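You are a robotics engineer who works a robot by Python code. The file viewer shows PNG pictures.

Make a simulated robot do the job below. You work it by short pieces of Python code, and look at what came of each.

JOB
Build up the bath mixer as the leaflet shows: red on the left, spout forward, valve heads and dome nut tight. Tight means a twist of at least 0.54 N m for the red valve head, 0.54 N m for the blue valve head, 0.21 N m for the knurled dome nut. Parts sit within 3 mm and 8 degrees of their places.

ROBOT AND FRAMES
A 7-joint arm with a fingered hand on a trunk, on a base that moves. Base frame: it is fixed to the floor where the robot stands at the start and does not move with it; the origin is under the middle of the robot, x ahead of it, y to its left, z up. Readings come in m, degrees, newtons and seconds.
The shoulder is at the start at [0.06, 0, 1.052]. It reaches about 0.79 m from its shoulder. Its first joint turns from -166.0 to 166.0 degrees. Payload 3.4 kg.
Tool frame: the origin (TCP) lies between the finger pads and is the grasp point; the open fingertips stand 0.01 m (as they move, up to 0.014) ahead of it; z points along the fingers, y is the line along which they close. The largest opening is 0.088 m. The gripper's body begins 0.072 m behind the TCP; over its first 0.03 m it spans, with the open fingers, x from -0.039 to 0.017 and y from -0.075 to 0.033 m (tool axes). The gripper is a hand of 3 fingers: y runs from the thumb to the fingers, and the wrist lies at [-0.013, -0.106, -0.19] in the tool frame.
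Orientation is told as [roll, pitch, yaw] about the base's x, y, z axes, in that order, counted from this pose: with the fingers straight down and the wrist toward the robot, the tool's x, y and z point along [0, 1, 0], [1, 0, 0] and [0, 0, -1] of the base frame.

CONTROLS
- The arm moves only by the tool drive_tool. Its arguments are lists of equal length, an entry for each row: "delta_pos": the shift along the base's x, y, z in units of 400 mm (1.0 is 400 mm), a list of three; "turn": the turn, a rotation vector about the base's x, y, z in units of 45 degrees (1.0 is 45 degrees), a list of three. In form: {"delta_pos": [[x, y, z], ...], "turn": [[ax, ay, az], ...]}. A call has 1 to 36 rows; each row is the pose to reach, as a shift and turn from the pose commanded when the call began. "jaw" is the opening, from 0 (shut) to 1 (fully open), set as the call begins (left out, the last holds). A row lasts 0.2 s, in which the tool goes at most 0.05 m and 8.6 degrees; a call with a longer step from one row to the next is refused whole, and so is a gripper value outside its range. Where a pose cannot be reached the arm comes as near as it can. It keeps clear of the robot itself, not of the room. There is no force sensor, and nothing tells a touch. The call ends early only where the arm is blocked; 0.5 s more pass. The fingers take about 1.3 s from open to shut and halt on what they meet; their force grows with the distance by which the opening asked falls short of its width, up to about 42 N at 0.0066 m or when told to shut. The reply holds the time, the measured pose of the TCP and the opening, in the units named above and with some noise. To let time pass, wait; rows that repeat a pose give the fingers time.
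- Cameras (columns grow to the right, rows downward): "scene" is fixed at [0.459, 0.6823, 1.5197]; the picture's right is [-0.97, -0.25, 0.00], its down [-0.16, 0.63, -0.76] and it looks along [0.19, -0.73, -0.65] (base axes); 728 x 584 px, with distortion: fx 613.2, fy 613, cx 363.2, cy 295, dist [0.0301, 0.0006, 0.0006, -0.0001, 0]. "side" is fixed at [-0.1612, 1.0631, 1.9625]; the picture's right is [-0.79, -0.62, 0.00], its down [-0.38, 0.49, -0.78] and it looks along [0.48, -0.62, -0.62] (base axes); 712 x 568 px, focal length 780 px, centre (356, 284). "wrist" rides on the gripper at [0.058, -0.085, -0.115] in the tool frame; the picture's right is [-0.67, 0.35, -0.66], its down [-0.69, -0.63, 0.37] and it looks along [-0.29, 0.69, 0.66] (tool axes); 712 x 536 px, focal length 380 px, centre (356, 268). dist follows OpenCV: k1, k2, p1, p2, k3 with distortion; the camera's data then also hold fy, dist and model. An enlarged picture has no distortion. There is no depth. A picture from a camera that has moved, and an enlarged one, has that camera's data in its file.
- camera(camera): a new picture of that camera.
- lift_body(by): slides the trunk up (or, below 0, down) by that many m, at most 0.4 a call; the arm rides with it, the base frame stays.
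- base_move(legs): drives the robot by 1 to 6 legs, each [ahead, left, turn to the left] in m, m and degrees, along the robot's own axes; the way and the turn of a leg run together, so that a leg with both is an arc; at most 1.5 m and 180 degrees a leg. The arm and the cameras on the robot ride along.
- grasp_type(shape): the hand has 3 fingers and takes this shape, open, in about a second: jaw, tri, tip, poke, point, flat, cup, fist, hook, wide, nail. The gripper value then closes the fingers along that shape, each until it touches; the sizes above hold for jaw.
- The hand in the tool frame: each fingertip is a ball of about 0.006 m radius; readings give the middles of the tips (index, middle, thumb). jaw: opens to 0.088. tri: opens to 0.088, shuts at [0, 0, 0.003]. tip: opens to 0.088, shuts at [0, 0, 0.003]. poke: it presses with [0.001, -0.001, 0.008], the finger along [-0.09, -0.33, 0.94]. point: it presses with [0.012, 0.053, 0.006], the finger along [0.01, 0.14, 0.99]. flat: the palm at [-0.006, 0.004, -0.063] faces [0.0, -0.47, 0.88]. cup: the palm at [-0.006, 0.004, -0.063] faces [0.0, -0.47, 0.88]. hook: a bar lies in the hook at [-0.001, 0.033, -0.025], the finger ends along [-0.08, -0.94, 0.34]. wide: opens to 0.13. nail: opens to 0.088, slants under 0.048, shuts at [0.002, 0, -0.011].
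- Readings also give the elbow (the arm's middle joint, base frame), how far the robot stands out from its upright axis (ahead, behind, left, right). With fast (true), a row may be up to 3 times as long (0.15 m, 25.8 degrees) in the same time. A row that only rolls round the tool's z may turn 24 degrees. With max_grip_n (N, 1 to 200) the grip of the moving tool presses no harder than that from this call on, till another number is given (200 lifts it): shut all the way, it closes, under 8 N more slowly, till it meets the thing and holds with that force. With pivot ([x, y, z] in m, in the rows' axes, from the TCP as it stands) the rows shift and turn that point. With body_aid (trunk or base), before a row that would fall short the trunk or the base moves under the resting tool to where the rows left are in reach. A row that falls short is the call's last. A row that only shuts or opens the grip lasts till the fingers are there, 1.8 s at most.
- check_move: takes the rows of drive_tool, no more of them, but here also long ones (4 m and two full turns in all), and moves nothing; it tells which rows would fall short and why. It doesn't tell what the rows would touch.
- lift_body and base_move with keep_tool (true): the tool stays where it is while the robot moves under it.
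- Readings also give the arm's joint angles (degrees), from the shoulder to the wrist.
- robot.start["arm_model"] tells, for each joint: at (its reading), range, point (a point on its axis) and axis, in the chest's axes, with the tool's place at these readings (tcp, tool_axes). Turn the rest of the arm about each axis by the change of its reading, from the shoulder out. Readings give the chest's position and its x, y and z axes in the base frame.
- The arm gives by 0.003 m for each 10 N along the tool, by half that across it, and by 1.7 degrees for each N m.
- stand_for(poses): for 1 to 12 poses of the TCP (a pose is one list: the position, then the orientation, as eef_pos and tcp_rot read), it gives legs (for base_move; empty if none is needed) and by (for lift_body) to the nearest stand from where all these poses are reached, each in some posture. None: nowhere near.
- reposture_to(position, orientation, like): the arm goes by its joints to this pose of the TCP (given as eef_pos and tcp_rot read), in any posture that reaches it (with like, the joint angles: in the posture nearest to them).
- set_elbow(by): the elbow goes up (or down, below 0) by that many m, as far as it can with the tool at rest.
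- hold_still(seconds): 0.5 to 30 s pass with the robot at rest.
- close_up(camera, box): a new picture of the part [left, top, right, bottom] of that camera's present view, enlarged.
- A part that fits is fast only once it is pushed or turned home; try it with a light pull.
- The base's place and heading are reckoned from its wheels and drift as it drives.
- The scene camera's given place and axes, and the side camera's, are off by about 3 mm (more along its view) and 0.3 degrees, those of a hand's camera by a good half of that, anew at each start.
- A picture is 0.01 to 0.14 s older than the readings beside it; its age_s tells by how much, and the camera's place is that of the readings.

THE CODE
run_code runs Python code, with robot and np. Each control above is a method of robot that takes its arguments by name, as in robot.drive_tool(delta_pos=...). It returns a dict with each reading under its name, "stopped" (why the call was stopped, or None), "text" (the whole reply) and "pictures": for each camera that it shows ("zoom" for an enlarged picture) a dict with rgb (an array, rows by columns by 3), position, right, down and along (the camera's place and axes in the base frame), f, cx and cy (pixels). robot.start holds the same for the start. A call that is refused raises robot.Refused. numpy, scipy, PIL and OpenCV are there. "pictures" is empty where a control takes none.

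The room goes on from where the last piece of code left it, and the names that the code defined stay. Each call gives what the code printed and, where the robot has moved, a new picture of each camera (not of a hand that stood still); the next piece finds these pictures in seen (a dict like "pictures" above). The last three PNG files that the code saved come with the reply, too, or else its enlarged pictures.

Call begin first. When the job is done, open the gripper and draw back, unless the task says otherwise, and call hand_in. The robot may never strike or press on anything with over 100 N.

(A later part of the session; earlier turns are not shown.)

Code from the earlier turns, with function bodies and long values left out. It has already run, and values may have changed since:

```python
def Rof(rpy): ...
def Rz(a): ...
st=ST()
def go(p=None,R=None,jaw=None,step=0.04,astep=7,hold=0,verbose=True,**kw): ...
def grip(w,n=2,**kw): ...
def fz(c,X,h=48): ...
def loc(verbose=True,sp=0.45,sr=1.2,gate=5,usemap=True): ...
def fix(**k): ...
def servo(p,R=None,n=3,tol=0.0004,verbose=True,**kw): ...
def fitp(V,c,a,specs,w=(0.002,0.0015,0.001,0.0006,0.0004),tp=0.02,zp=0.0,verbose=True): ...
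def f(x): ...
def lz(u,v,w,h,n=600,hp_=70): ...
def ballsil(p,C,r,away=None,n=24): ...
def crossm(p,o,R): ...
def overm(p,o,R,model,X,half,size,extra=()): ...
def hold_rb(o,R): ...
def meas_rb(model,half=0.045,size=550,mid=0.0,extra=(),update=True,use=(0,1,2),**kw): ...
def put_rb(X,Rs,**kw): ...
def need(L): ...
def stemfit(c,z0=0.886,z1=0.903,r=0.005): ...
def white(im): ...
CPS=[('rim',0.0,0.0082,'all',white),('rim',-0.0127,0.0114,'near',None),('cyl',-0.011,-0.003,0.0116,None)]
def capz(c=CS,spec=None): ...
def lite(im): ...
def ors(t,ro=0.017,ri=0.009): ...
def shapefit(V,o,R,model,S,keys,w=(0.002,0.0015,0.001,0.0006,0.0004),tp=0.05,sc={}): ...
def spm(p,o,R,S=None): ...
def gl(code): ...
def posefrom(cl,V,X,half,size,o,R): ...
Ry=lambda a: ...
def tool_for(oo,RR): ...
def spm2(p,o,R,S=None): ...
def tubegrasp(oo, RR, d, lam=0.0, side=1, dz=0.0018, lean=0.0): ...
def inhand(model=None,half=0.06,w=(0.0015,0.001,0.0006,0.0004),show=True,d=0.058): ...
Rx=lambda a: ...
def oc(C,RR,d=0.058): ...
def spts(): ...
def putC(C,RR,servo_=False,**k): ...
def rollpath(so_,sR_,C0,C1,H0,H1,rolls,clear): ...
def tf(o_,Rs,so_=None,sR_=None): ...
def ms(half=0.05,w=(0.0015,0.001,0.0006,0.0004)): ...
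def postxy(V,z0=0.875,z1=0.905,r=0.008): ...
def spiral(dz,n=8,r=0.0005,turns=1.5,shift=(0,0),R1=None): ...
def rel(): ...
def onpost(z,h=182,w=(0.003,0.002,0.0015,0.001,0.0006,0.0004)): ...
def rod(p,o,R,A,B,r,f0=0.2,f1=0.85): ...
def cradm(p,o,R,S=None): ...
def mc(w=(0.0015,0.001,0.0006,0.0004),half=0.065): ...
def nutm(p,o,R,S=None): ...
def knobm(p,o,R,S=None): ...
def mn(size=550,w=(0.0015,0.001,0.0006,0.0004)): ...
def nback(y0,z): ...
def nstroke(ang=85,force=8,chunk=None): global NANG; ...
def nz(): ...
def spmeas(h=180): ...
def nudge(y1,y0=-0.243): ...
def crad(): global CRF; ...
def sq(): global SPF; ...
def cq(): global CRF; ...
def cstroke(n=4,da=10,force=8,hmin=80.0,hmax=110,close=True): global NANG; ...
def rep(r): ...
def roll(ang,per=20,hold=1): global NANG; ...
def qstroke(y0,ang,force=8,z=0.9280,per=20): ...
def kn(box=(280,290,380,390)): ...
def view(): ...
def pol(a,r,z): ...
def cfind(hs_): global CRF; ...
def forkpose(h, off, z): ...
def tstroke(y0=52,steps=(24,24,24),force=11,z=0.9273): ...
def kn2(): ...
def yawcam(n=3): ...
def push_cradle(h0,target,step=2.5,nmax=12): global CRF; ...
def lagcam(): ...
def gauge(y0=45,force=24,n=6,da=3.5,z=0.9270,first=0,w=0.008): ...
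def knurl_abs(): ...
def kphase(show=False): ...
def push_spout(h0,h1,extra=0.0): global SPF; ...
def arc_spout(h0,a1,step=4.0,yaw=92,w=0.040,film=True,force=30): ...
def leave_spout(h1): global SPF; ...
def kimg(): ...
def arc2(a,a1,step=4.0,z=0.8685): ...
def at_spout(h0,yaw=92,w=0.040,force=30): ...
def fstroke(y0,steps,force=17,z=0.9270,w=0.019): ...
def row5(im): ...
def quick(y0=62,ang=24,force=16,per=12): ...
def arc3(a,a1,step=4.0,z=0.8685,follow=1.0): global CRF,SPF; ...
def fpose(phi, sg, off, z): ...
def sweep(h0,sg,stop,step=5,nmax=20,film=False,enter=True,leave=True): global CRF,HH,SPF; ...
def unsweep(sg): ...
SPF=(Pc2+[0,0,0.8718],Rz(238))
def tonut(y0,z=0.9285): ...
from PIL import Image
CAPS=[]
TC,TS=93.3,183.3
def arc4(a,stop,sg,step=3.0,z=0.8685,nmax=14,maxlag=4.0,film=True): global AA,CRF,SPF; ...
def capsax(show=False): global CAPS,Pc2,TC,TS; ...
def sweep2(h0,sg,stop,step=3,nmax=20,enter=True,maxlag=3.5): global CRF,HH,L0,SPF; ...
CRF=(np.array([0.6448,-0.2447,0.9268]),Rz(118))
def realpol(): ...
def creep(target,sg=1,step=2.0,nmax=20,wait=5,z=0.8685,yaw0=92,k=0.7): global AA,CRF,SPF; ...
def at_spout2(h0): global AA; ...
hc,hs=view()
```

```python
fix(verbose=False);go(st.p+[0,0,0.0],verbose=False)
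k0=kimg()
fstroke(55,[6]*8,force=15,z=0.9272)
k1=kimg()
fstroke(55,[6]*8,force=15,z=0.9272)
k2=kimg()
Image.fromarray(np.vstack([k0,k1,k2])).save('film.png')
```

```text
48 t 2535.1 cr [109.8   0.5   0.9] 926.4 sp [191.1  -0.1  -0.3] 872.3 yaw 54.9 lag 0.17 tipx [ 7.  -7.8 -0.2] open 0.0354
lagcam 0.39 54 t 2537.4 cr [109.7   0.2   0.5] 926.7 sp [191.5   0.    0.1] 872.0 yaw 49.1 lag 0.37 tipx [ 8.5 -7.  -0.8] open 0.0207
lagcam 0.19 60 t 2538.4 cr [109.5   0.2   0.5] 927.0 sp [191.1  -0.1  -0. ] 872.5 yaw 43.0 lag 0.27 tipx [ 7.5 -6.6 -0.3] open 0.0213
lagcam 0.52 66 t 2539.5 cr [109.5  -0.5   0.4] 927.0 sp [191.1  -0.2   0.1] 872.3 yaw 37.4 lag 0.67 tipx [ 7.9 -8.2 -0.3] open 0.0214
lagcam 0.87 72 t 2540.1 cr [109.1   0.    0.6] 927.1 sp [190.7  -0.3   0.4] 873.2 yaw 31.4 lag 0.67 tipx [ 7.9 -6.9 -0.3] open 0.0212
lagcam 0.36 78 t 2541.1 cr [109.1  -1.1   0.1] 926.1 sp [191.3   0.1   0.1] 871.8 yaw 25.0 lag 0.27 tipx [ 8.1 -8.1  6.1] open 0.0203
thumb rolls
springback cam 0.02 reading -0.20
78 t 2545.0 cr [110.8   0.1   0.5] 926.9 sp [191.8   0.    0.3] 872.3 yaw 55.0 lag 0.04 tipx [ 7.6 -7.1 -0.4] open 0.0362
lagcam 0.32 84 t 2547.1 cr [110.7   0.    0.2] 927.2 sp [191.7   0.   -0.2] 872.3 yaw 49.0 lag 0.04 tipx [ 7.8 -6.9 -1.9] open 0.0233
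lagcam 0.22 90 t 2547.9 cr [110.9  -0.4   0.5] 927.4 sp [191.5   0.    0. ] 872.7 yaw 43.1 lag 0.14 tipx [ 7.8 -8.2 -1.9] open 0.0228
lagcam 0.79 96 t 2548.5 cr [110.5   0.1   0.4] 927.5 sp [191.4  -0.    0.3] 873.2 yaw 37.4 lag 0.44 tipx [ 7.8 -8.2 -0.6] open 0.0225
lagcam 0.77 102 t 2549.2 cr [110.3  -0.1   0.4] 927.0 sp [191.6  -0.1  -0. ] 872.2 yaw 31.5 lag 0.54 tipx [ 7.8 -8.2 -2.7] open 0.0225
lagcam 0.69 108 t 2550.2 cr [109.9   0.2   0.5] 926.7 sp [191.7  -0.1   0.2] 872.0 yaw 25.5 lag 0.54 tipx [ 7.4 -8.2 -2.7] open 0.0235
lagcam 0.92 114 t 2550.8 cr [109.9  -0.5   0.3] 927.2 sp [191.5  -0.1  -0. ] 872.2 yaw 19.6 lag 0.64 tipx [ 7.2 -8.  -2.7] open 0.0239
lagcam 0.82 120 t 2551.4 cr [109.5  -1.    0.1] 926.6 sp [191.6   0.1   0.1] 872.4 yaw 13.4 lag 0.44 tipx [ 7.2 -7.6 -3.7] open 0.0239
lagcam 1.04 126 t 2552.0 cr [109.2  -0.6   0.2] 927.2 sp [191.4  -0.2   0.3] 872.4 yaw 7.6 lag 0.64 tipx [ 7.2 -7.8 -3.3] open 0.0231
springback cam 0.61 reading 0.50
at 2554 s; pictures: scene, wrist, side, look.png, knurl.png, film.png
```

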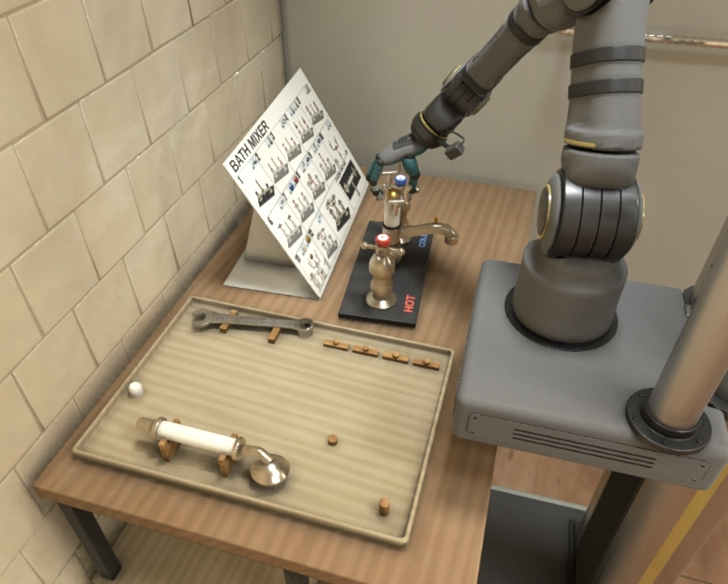

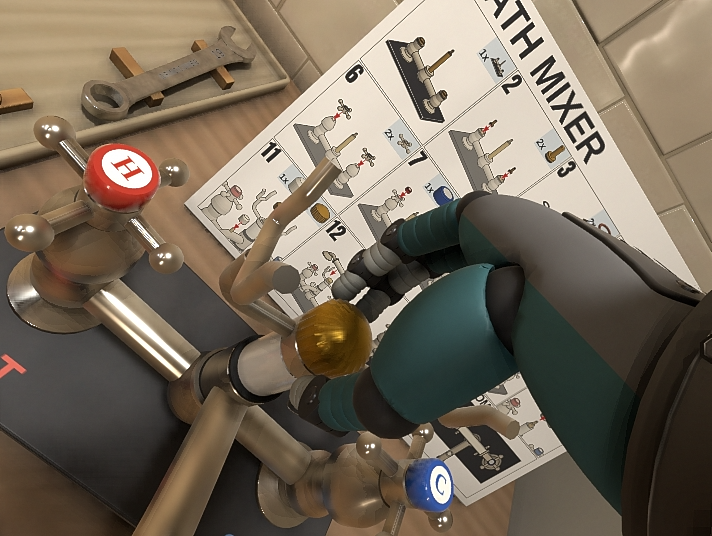

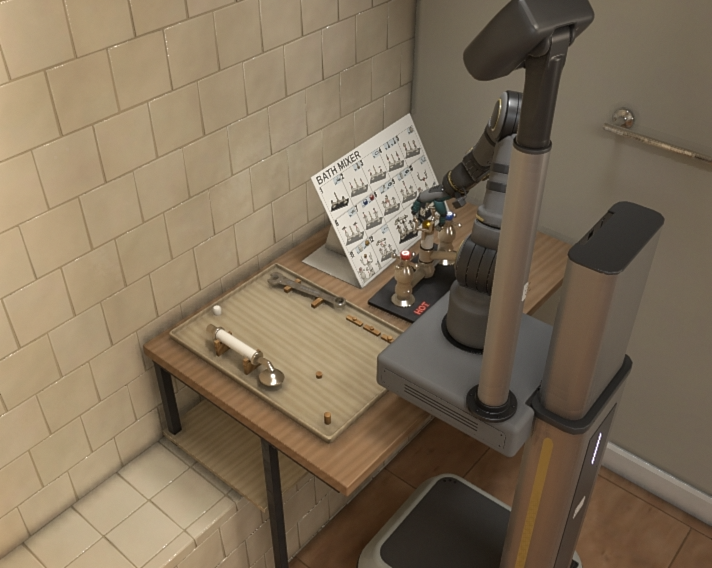

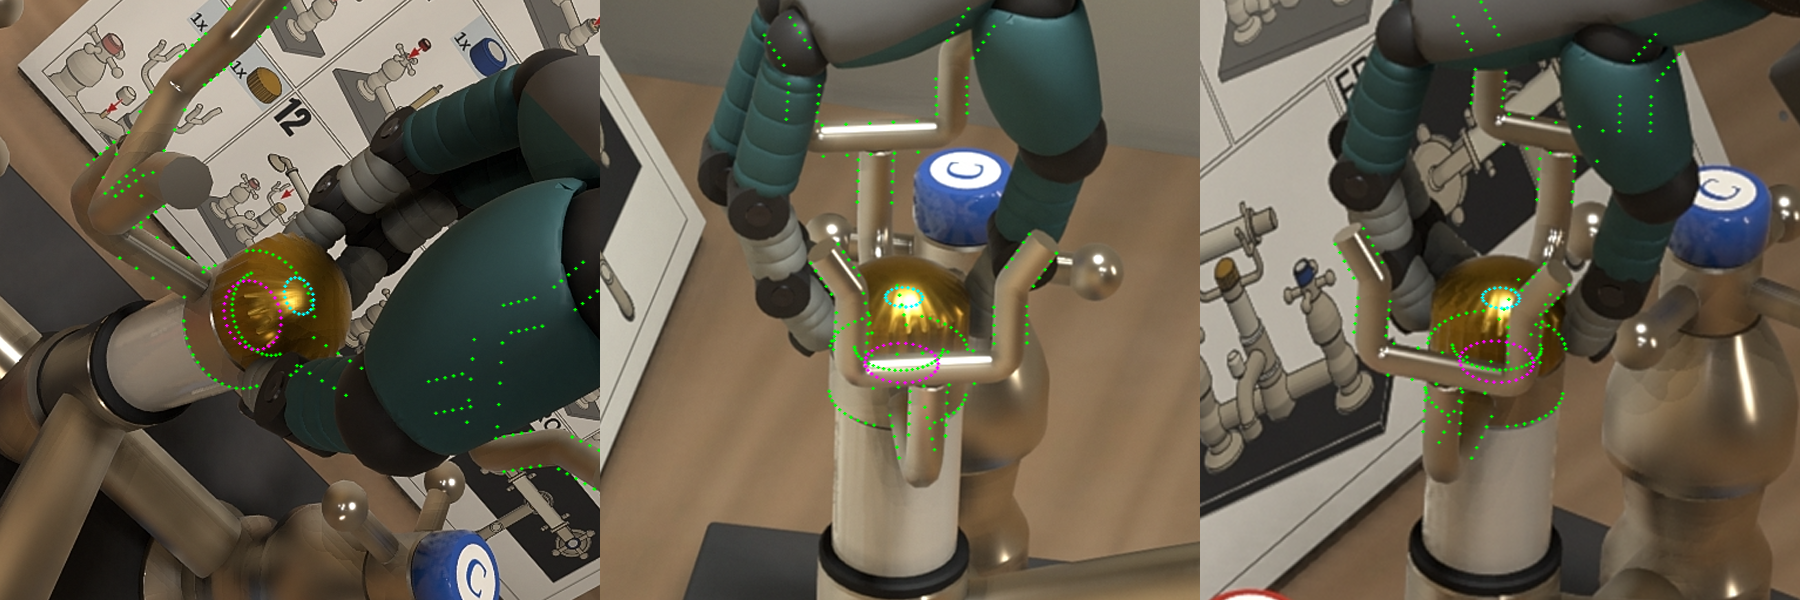

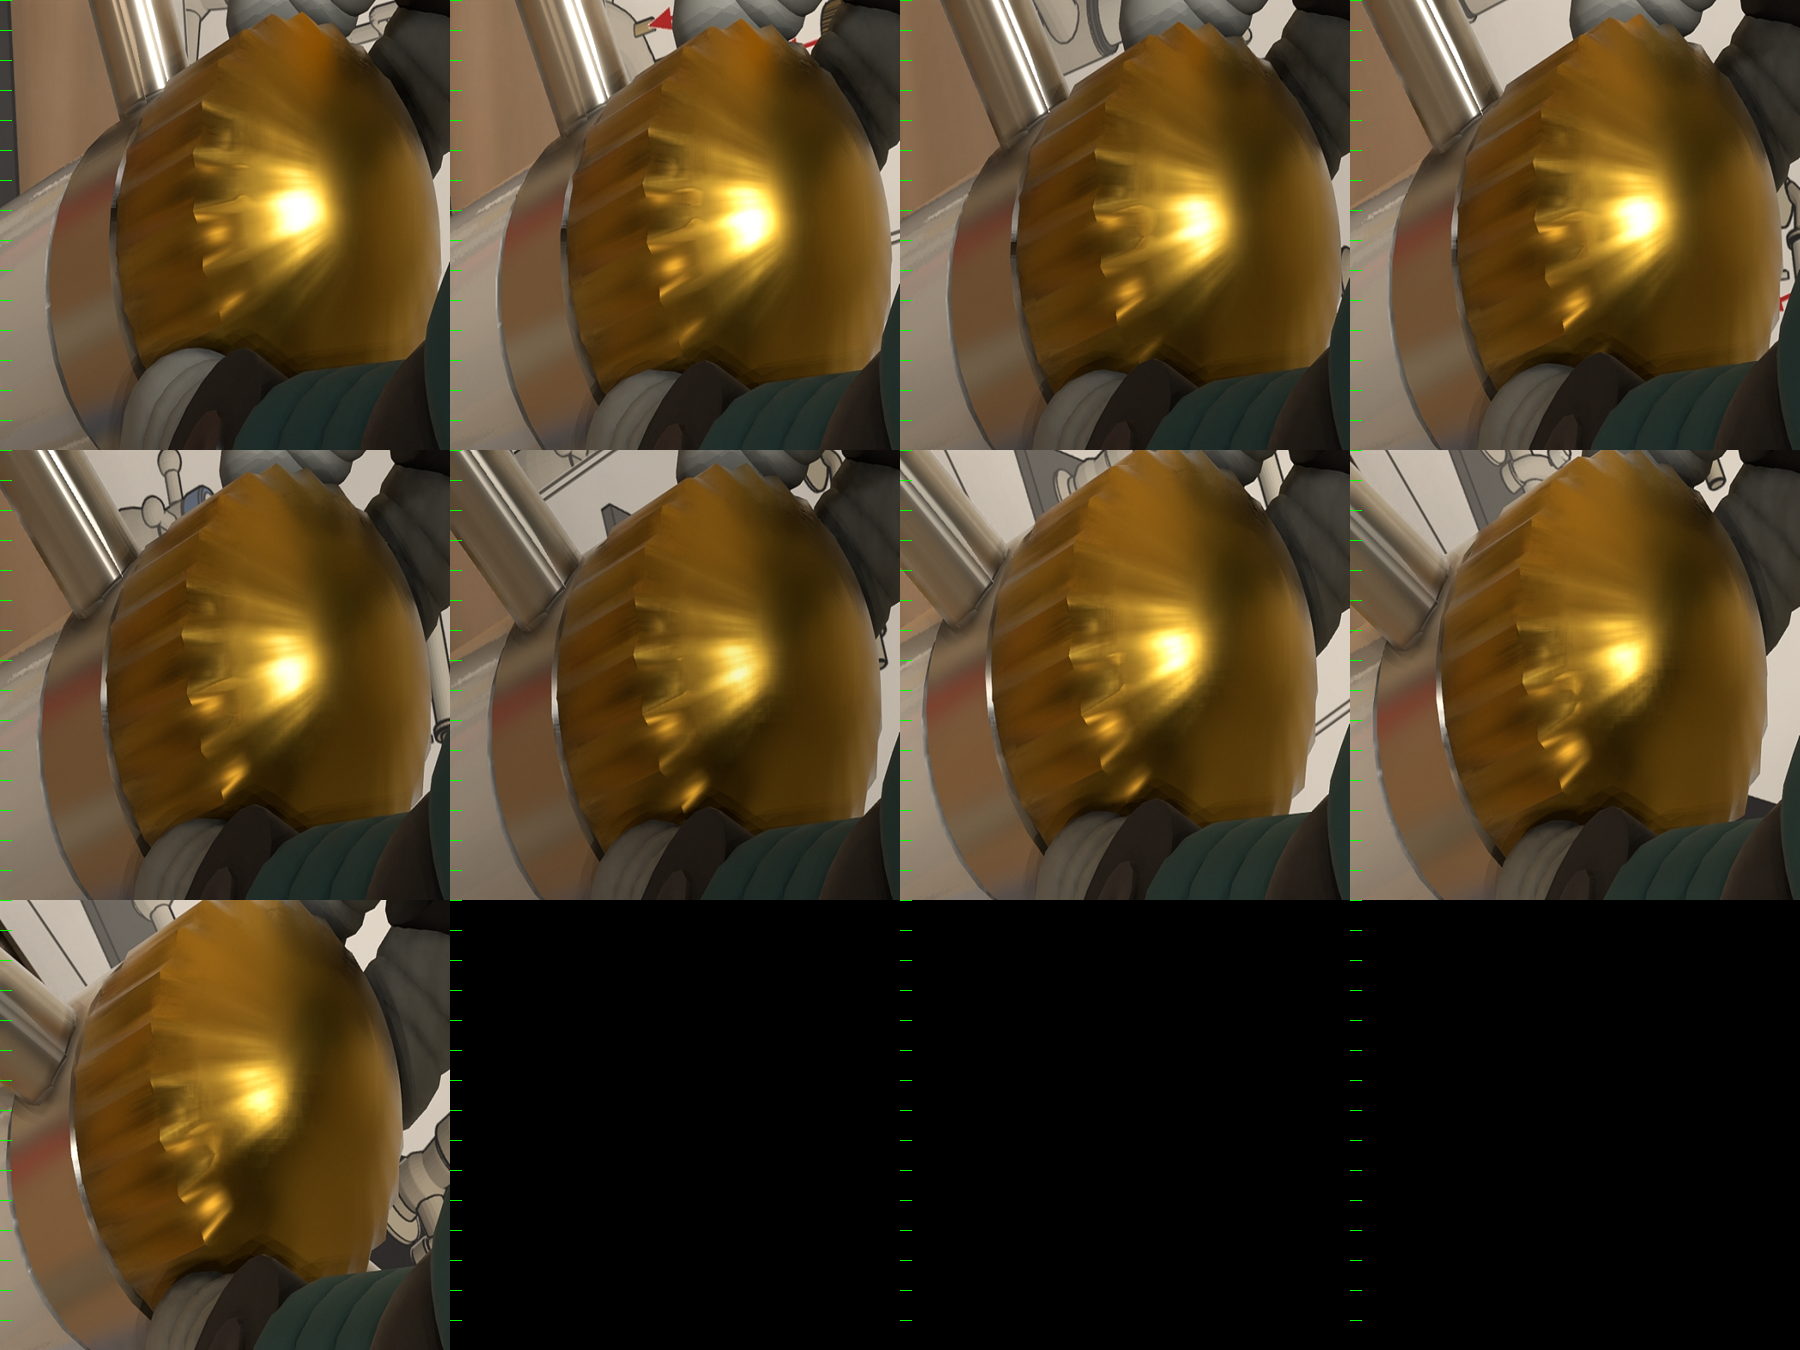

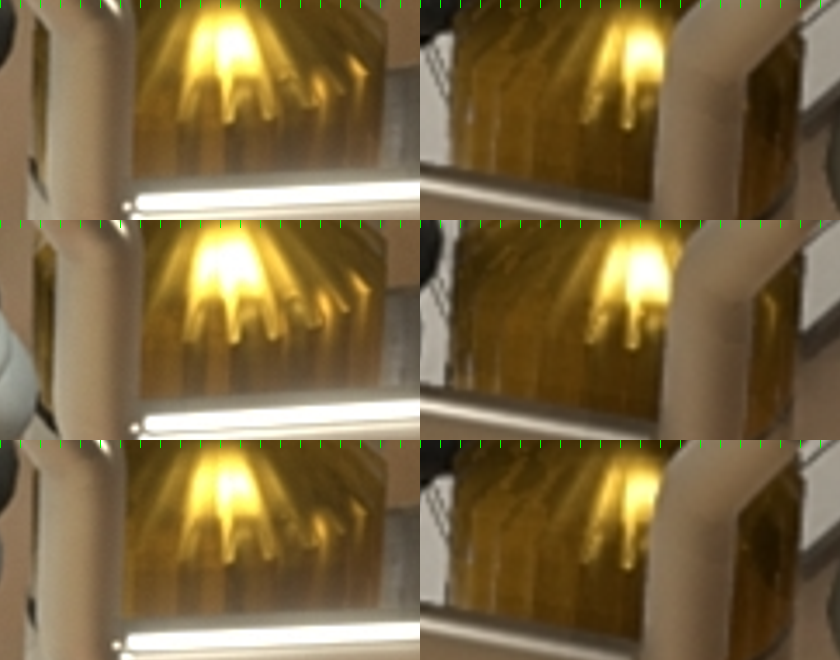

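```python
fix(verbose=False);go(st.p+[0,0,0.085],verbose=False)
hc,hs=view()
at_spout2(hs)
creep(213,step=1.8,wait=8)
```

```text
VIEW cradle [109.15  -0.91   0.15] 926.5 spout [192.49  -0.35   2.28] 871.9
servo 1 [ 554.2 -264.9  868.7] [-0.4   0.12 92.33] open 0.0399 q [79.5, 46.8, 24.5, 95.1, 0.5, 73.5, -149.8]
pol 197.8 cr [109.1  -1.1   0.1] sp [191.7  -0.1  -0.5] lag [np.float64(0.1)] [25.5 27.1] t 2564.8
pol 199.6 cr [109.3  -0.9   0.3] sp [191.9   0.2  -1.1] lag [np.float64(0.2)] [27.5 27.9] t 2565.3
pol 201.4 cr [110.1  -0.3   0.1] sp [192.6  -0.5  -0.2] lag [np.float64(1.9), np.float64(2.7), np.float64(2.8), np.float64(2.9), np.float64(2.7), np.float64(2.8), np.float64(2.8), np.float64(2.7), np.float64(2.6)] [26.1 25.9] t 2578.2
pol 203.2 cr [110.9  -0.3  -0. ] sp [194.   -0.1  -0.5] lag [np.float64(3.3), np.float64(4.1), np.float64(4.2), np.float64(4.1), np.float64(4.0), np.float64(4.0), np.float64(3.9), np.float64(3.9), np.float64(3.8)] [25.4 25.7] t 2591.2
at 2591 s; pictures: scene, wrist, side, look.png
```

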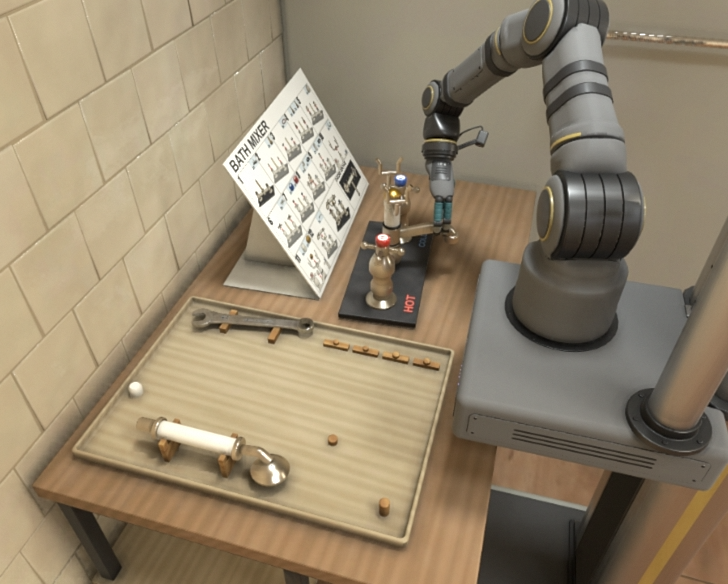

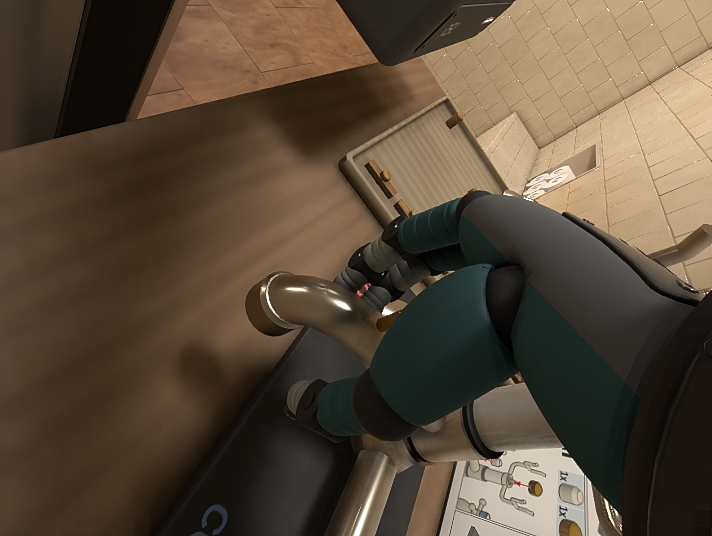

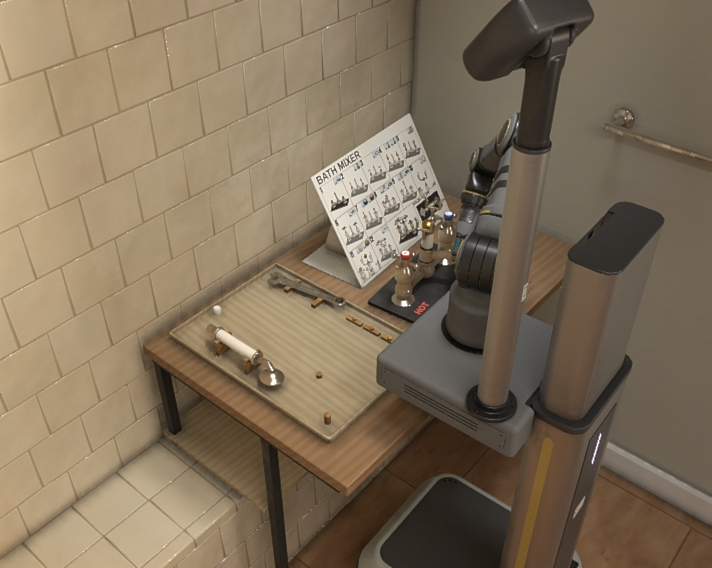

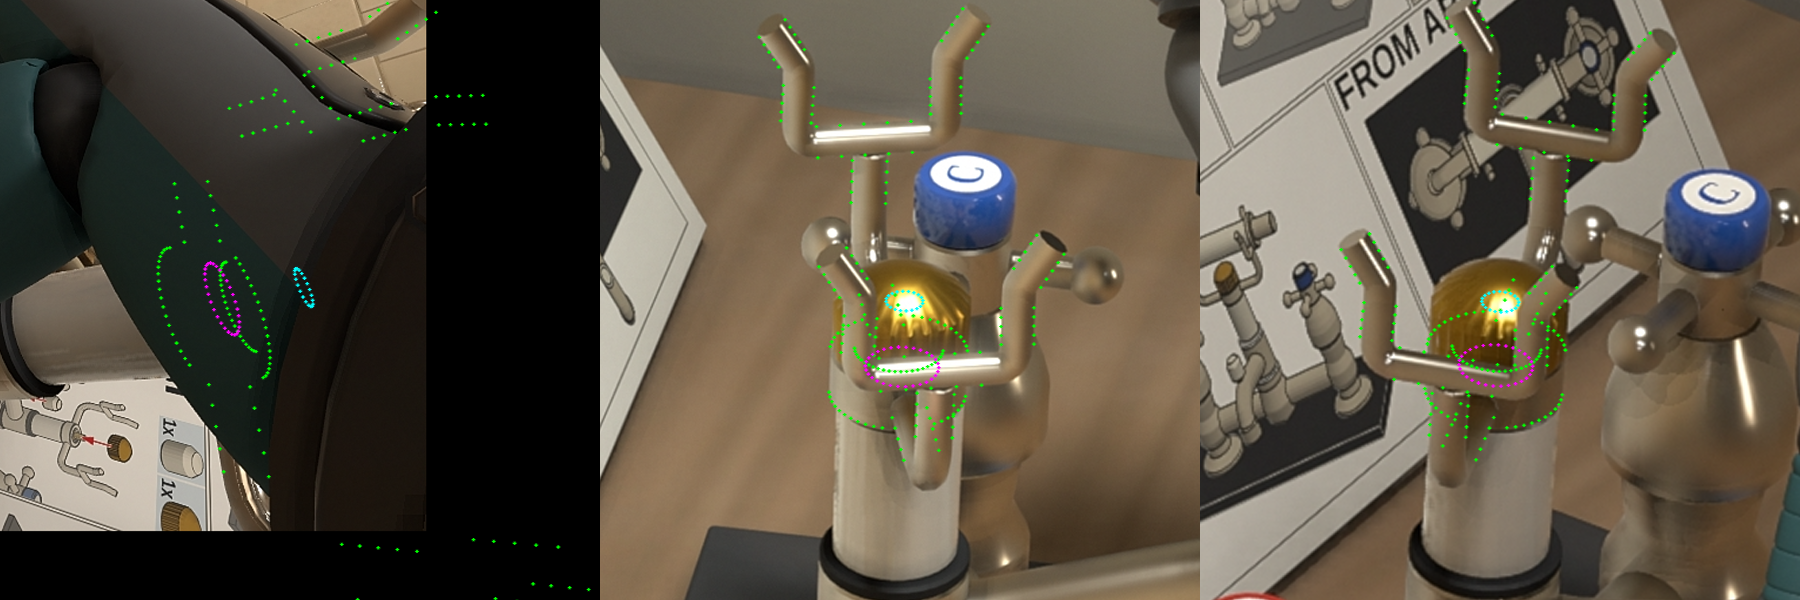

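```python
def capsfix():
    out=[]
    for X in CAPS:
        X=np.array(X);V=[fz('scene',X,48),fz('side',X,48)]
        b,a=fitp(V,X,[0,0,1],CPS,tp=1.0,zp=2.0,verbose=False);out.append(b)
    d=out[0]-out[1];return np.round(np.array(out)[:,:2].ravel()*1e3,1),round(np.degrees(np.arctan2(d[1],d[0])),2)
def creep2(target,L=3.8,n=12,dt=4):
    global AA,CRF,SPF
    rp=realpol()
    for i in range(n):
        st.last=robot.hold_still(seconds=dt);loc(verbose=False);lag=(AA-realpol())*1.606
        d=realpol()-rp;rp+=d;CRF=(CRF[0],Rz(d)@CRF[1]);SPF=(SPF[0],Rz(d)@SPF[1]);e,_=cq();s,_=sq()
        print('pol %.1f'%AA,'cr',np.round(e,1),'sp',np.round(s,1),'lag %.1f'%lag,'t %.0f'%st.last['time_s'],capsfix() if i%3==0 else '')
        if s[0]>target or lag<1.6: break
        if lag<L-0.3:
            AA+=min(1.0,(L-lag)/1.606);go(pol(AA,0.092,0.8685),Rof([0,0,92+0.7*max(0,AA-194.6)]),step=0.003,hold=0,verbose=False)
creep2(205)
```

```text
pol 203.2 cr [111.   -0.3  -0.1] sp [194.1  -0.1  -0.6] lag 3.5 t 2595 (array([ 639.1, -144.3,  650.5, -343.3]), np.float64(93.29))
pol 203.4 cr [111.2  -0.3  -0. ] sp [194.5  -0.2  -0.3] lag 3.3 t 2600 
pol 203.7 cr [111.3  -0.3  -0. ] sp [194.1  -0.7  -0. ] lag 3.6 t 2604 
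pol 203.7 cr [111.5  -0.3  -0. ] sp [194.3  -0.5  -0.3] lag 3.6 t 2608 (array([ 639.1, -144.4,  650.5, -343.2]), np.float64(93.29))
pol 203.7 cr [111.6  -0.3  -0. ] sp [194.4  -0.6   0.1] lag 3.5 t 2612 
pol 203.9 cr [111.8  -0.3  -0. ] sp [194.   -0.5  -0.5] lag 2.7 t 2617 
pol 204.5 cr [112.   -0.2  -0. ] sp [194.4  -0.3  -0.9] lag 3.3 t 2621 (array([ 638.8, -144.1,  650.5, -343.3]), np.float64(93.36))
pol 204.9 cr [112.2  -0.2  -0. ] sp [194.4  -0.6  -0.8] lag 3.8 t 2626 
pol 204.9 cr [112.3  -0.2   0. ] sp [194.9  -0.5  -0.9] lag 3.6 t 2630 
pol 204.9 cr [112.4  -0.2   0. ] sp [195.3  -0.2  -1.2] lag 3.4 t 2634 (array([ 638.8, -144.2,  650.5, -343.3]), np.float64(93.36))
pol 205.1 cr [112.6  -0.2   0. ] sp [195.5   0.2  -0. ] lag 3.1 t 2639 
pol 205.6 cr [112.8  -0.2  -0. ] sp [195.5  -0.3   0.1] lag 3.3 t 2643
at 2643 s; pictures: scene, wrist, side, look.png
```

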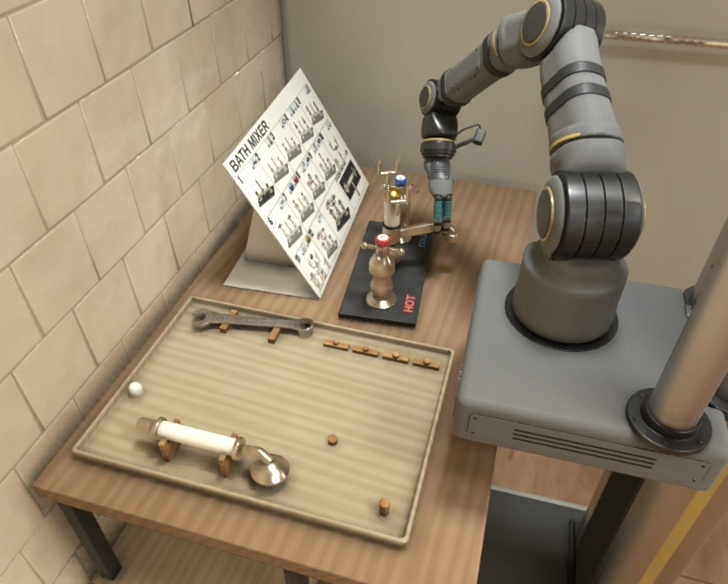

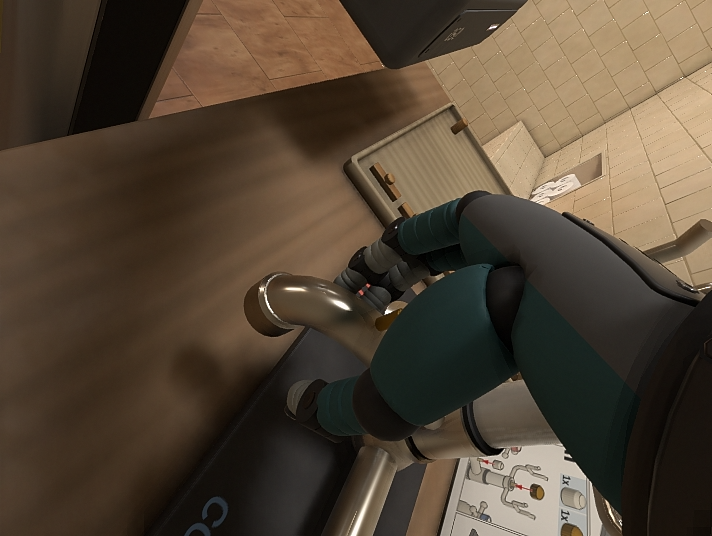

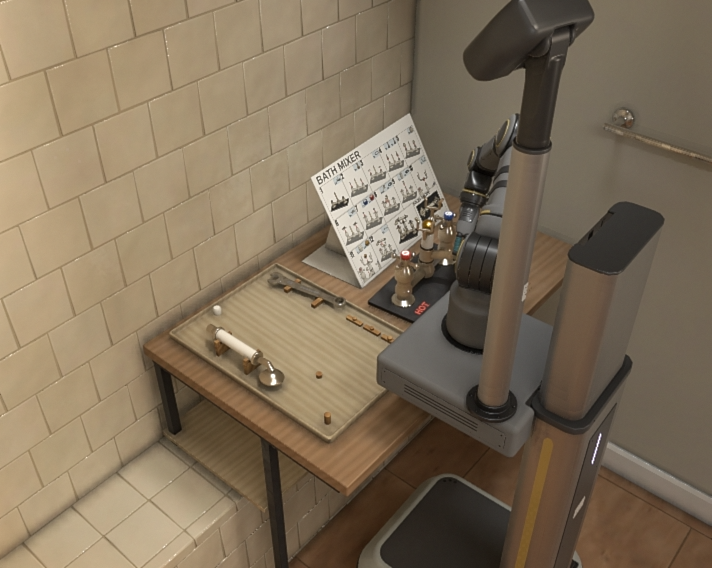

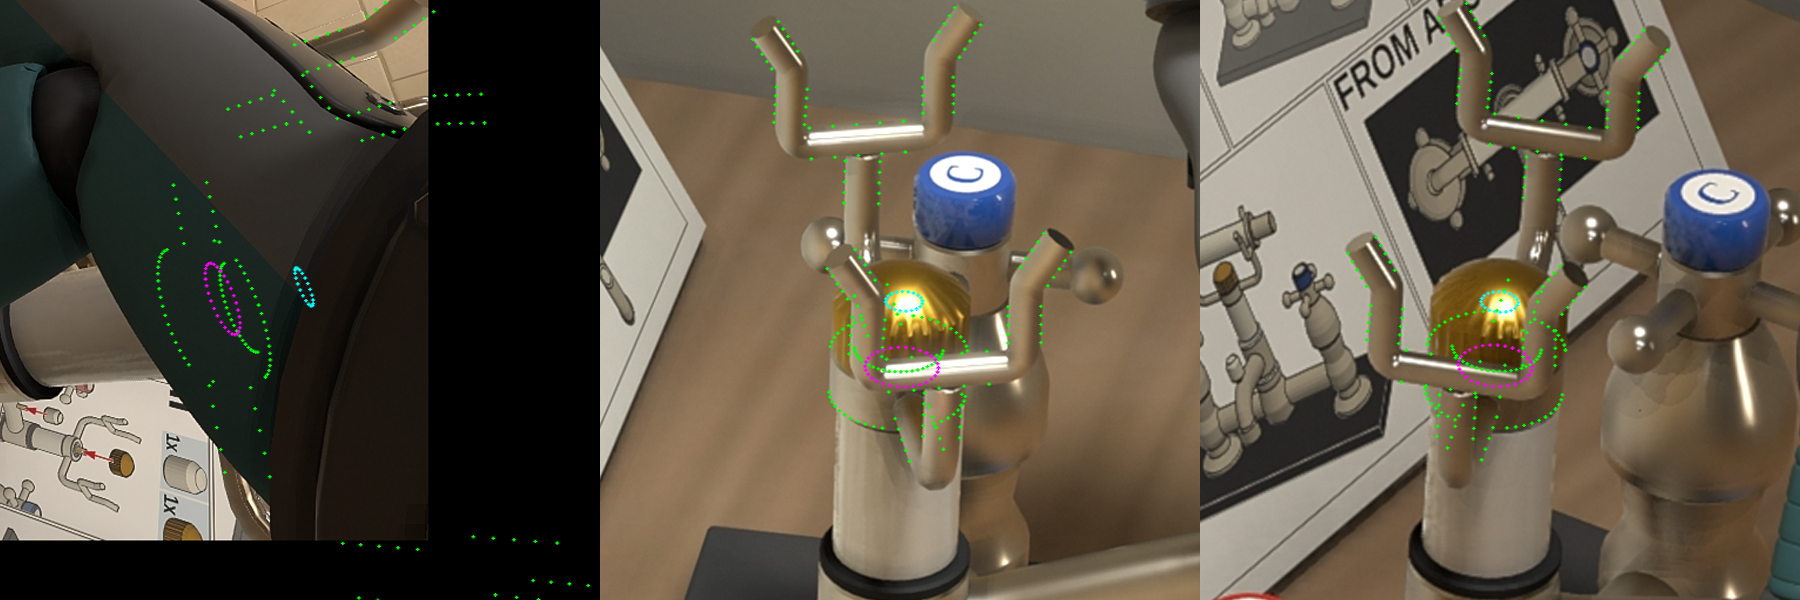

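```python
leave_spout(196)
go(pol(195,0.10,1.03),[0,0,60],verbose=False)
hc,hs=view()
k0=kimg()
fstroke(55,[6]*8,force=15,z=0.9272)
k1=kimg()
fstroke(55,[6]*8,force=15,z=0.9272)
k2=kimg()
Image.fromarray(np.vstack([k0,k1,k2])).save('film.png')
```

```text
free [ 0.5 -0.7  0.6] [-0.1, -0.2, 99.8]
VIEW cradle [112.67  -0.29  -0.05] 926.9 spout [195.43  -0.06  -0.19] 871.8
126 t 2657.3 cr [112.7   0.1   0.4] 926.6 sp [195.5   0.1   0.1] 872.0 yaw 54.9 lag -0.06 tipx [ 7.1 -7.   0.1] open 0.0403
lagcam 0.41 132 t 2659.4 cr [112.9   0.5   0.8] 926.8 sp [195.2  -0.2  -0. ] 872.8 yaw 49.5 lag 0.54 tipx [ 8.5 -8.2 -1.4] open 0.0242
lagcam 0.63 138 t 2660.0 cr [112.6   0.1   0.4] 927.1 sp [195.2  -0.3   0. ] 872.3 yaw 43.4 lag 0.44 tipx [ 8.7 -7.8 -3.3] open 0.0236
lagcam 0.42 144 t 2660.9 cr [112.4  -0.1   0.2] 927.2 sp [195.3  -0.5   0.3] 872.0 yaw 37.4 lag 0.44 tipx [ 8.5 -8.  -2.6] open 0.0229
lagcam 0.78 150 t 2661.6 cr [112.1   0.2   0.5] 926.7 sp [195.   -0.3   0.4] 872.5 yaw 31.6 lag 0.64 tipx [ 8.5 -8.  -1.7] open 0.0237
lagcam 1.28 156 t 2662.1 cr [111.9   0.1   0.3] 927.3 sp [194.9  -0.5   0.5] 872.5 yaw 25.8 lag 0.84 tipx [ 7.4 -8.3 -2.5] open 0.0237
lagcam 0.51 162 t 2663.0 cr [111.8  -0.9  -0.1] 926.5 sp [195.3   0.2  -0.1] 872.3 yaw 19.4 lag 0.44 tipx [ 8.  -8.3 -1.4] open 0.0237
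lagcam 0.58 168 t 2663.8 cr [111.5  -1.   -0.1] 926.4 sp [195.4  -0.    0.5] 872.1 yaw 13.4 lag 0.44 tipx [ 8.  -8.3 -1.9] open 0.0237
lagcam 0.95 174 t 2664.4 cr [111.3  -1.   -0.1] 926.7 sp [195.1  -0.2   0.3] 872.4 yaw 7.5 lag 0.54 tipx [ 7.3 -7.6 -0.7] open 0.0234
springback cam 0.50 reading 0.20
174 t 2669.0 cr [111.4  -0.1   0.3] 927.0 sp [195.4  -0.1  -0. ] 872.2 yaw 55.0 lag 0.15 tipx [ 7.8 -6.5 -0.2] open 0.0373
lagcam 0.18 180 t 2671.6 cr [111.6   0.    0.5] 926.9 sp [195.4   0.1   0.2] 872.4 yaw 49.1 lag 0.25 tipx [ 7.8 -6.5 -1.9] open 0.0233
lagcam 0.50 186 t 2672.4 cr [111.2  -0.3   0.1] 927.2 sp [195.3  -0.    0.1] 872.1 yaw 43.4 lag 0.55 tipx [ 7.8 -6.5 -3.1] open 0.0229
lagcam 0.72 192 t 2673.0 cr [111.    0.1   0.6] 926.6 sp [195.1  -0.2   0.3] 872.6 yaw 37.6 lag 0.75 tipx [ 7.8 -7.8 -1.2] open 0.0229
lagcam 0.49 198 t 2673.8 cr [110.9  -0.4   0.6] 926.6 sp [195.   -0.3   0.4] 872.5 yaw 31.3 lag 0.45 tipx [ 7.8 -7.9  0.2] open 0.0222
lagcam 0.90 204 t 2674.4 cr [110.7  -0.3   0.7] 926.4 sp [195.1  -0.2   0.3] 872.5 yaw 25.6 lag 0.75 tipx [ 7.8 -9.2 -1.1] open 0.0224
lagcam -0.03 210 t 2675.4 cr [109.5  -0.8   0. ] 926.7 sp [194.9   0.2   0.1] 872.2 yaw 18.8 lag -0.05 tipx [ 7.6 -7.2  0.4] open 0.0193
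lagcam 0.21 216 t 2676.4 cr [105.1  -0.5   0.4] 926.7 sp [193.9   0.    0.4] 871.9 yaw 13.1 lag 0.25 tipx [ 6.6 -7.5 -1.7] open 0.0182
lagcam 0.17 222 t 2677.5 cr [103.3  -1.7   2.4] 924.3 sp [192.8   0.    0.6] 872.1 yaw 7.0 lag 0.15 tipx [ 7.9 -7.2 -1.2] open 0.0178
springback cam -0.02 reading 0.00
at 2679 s; pictures: scene, wrist, side, look.png, knurl.png, film.png
```

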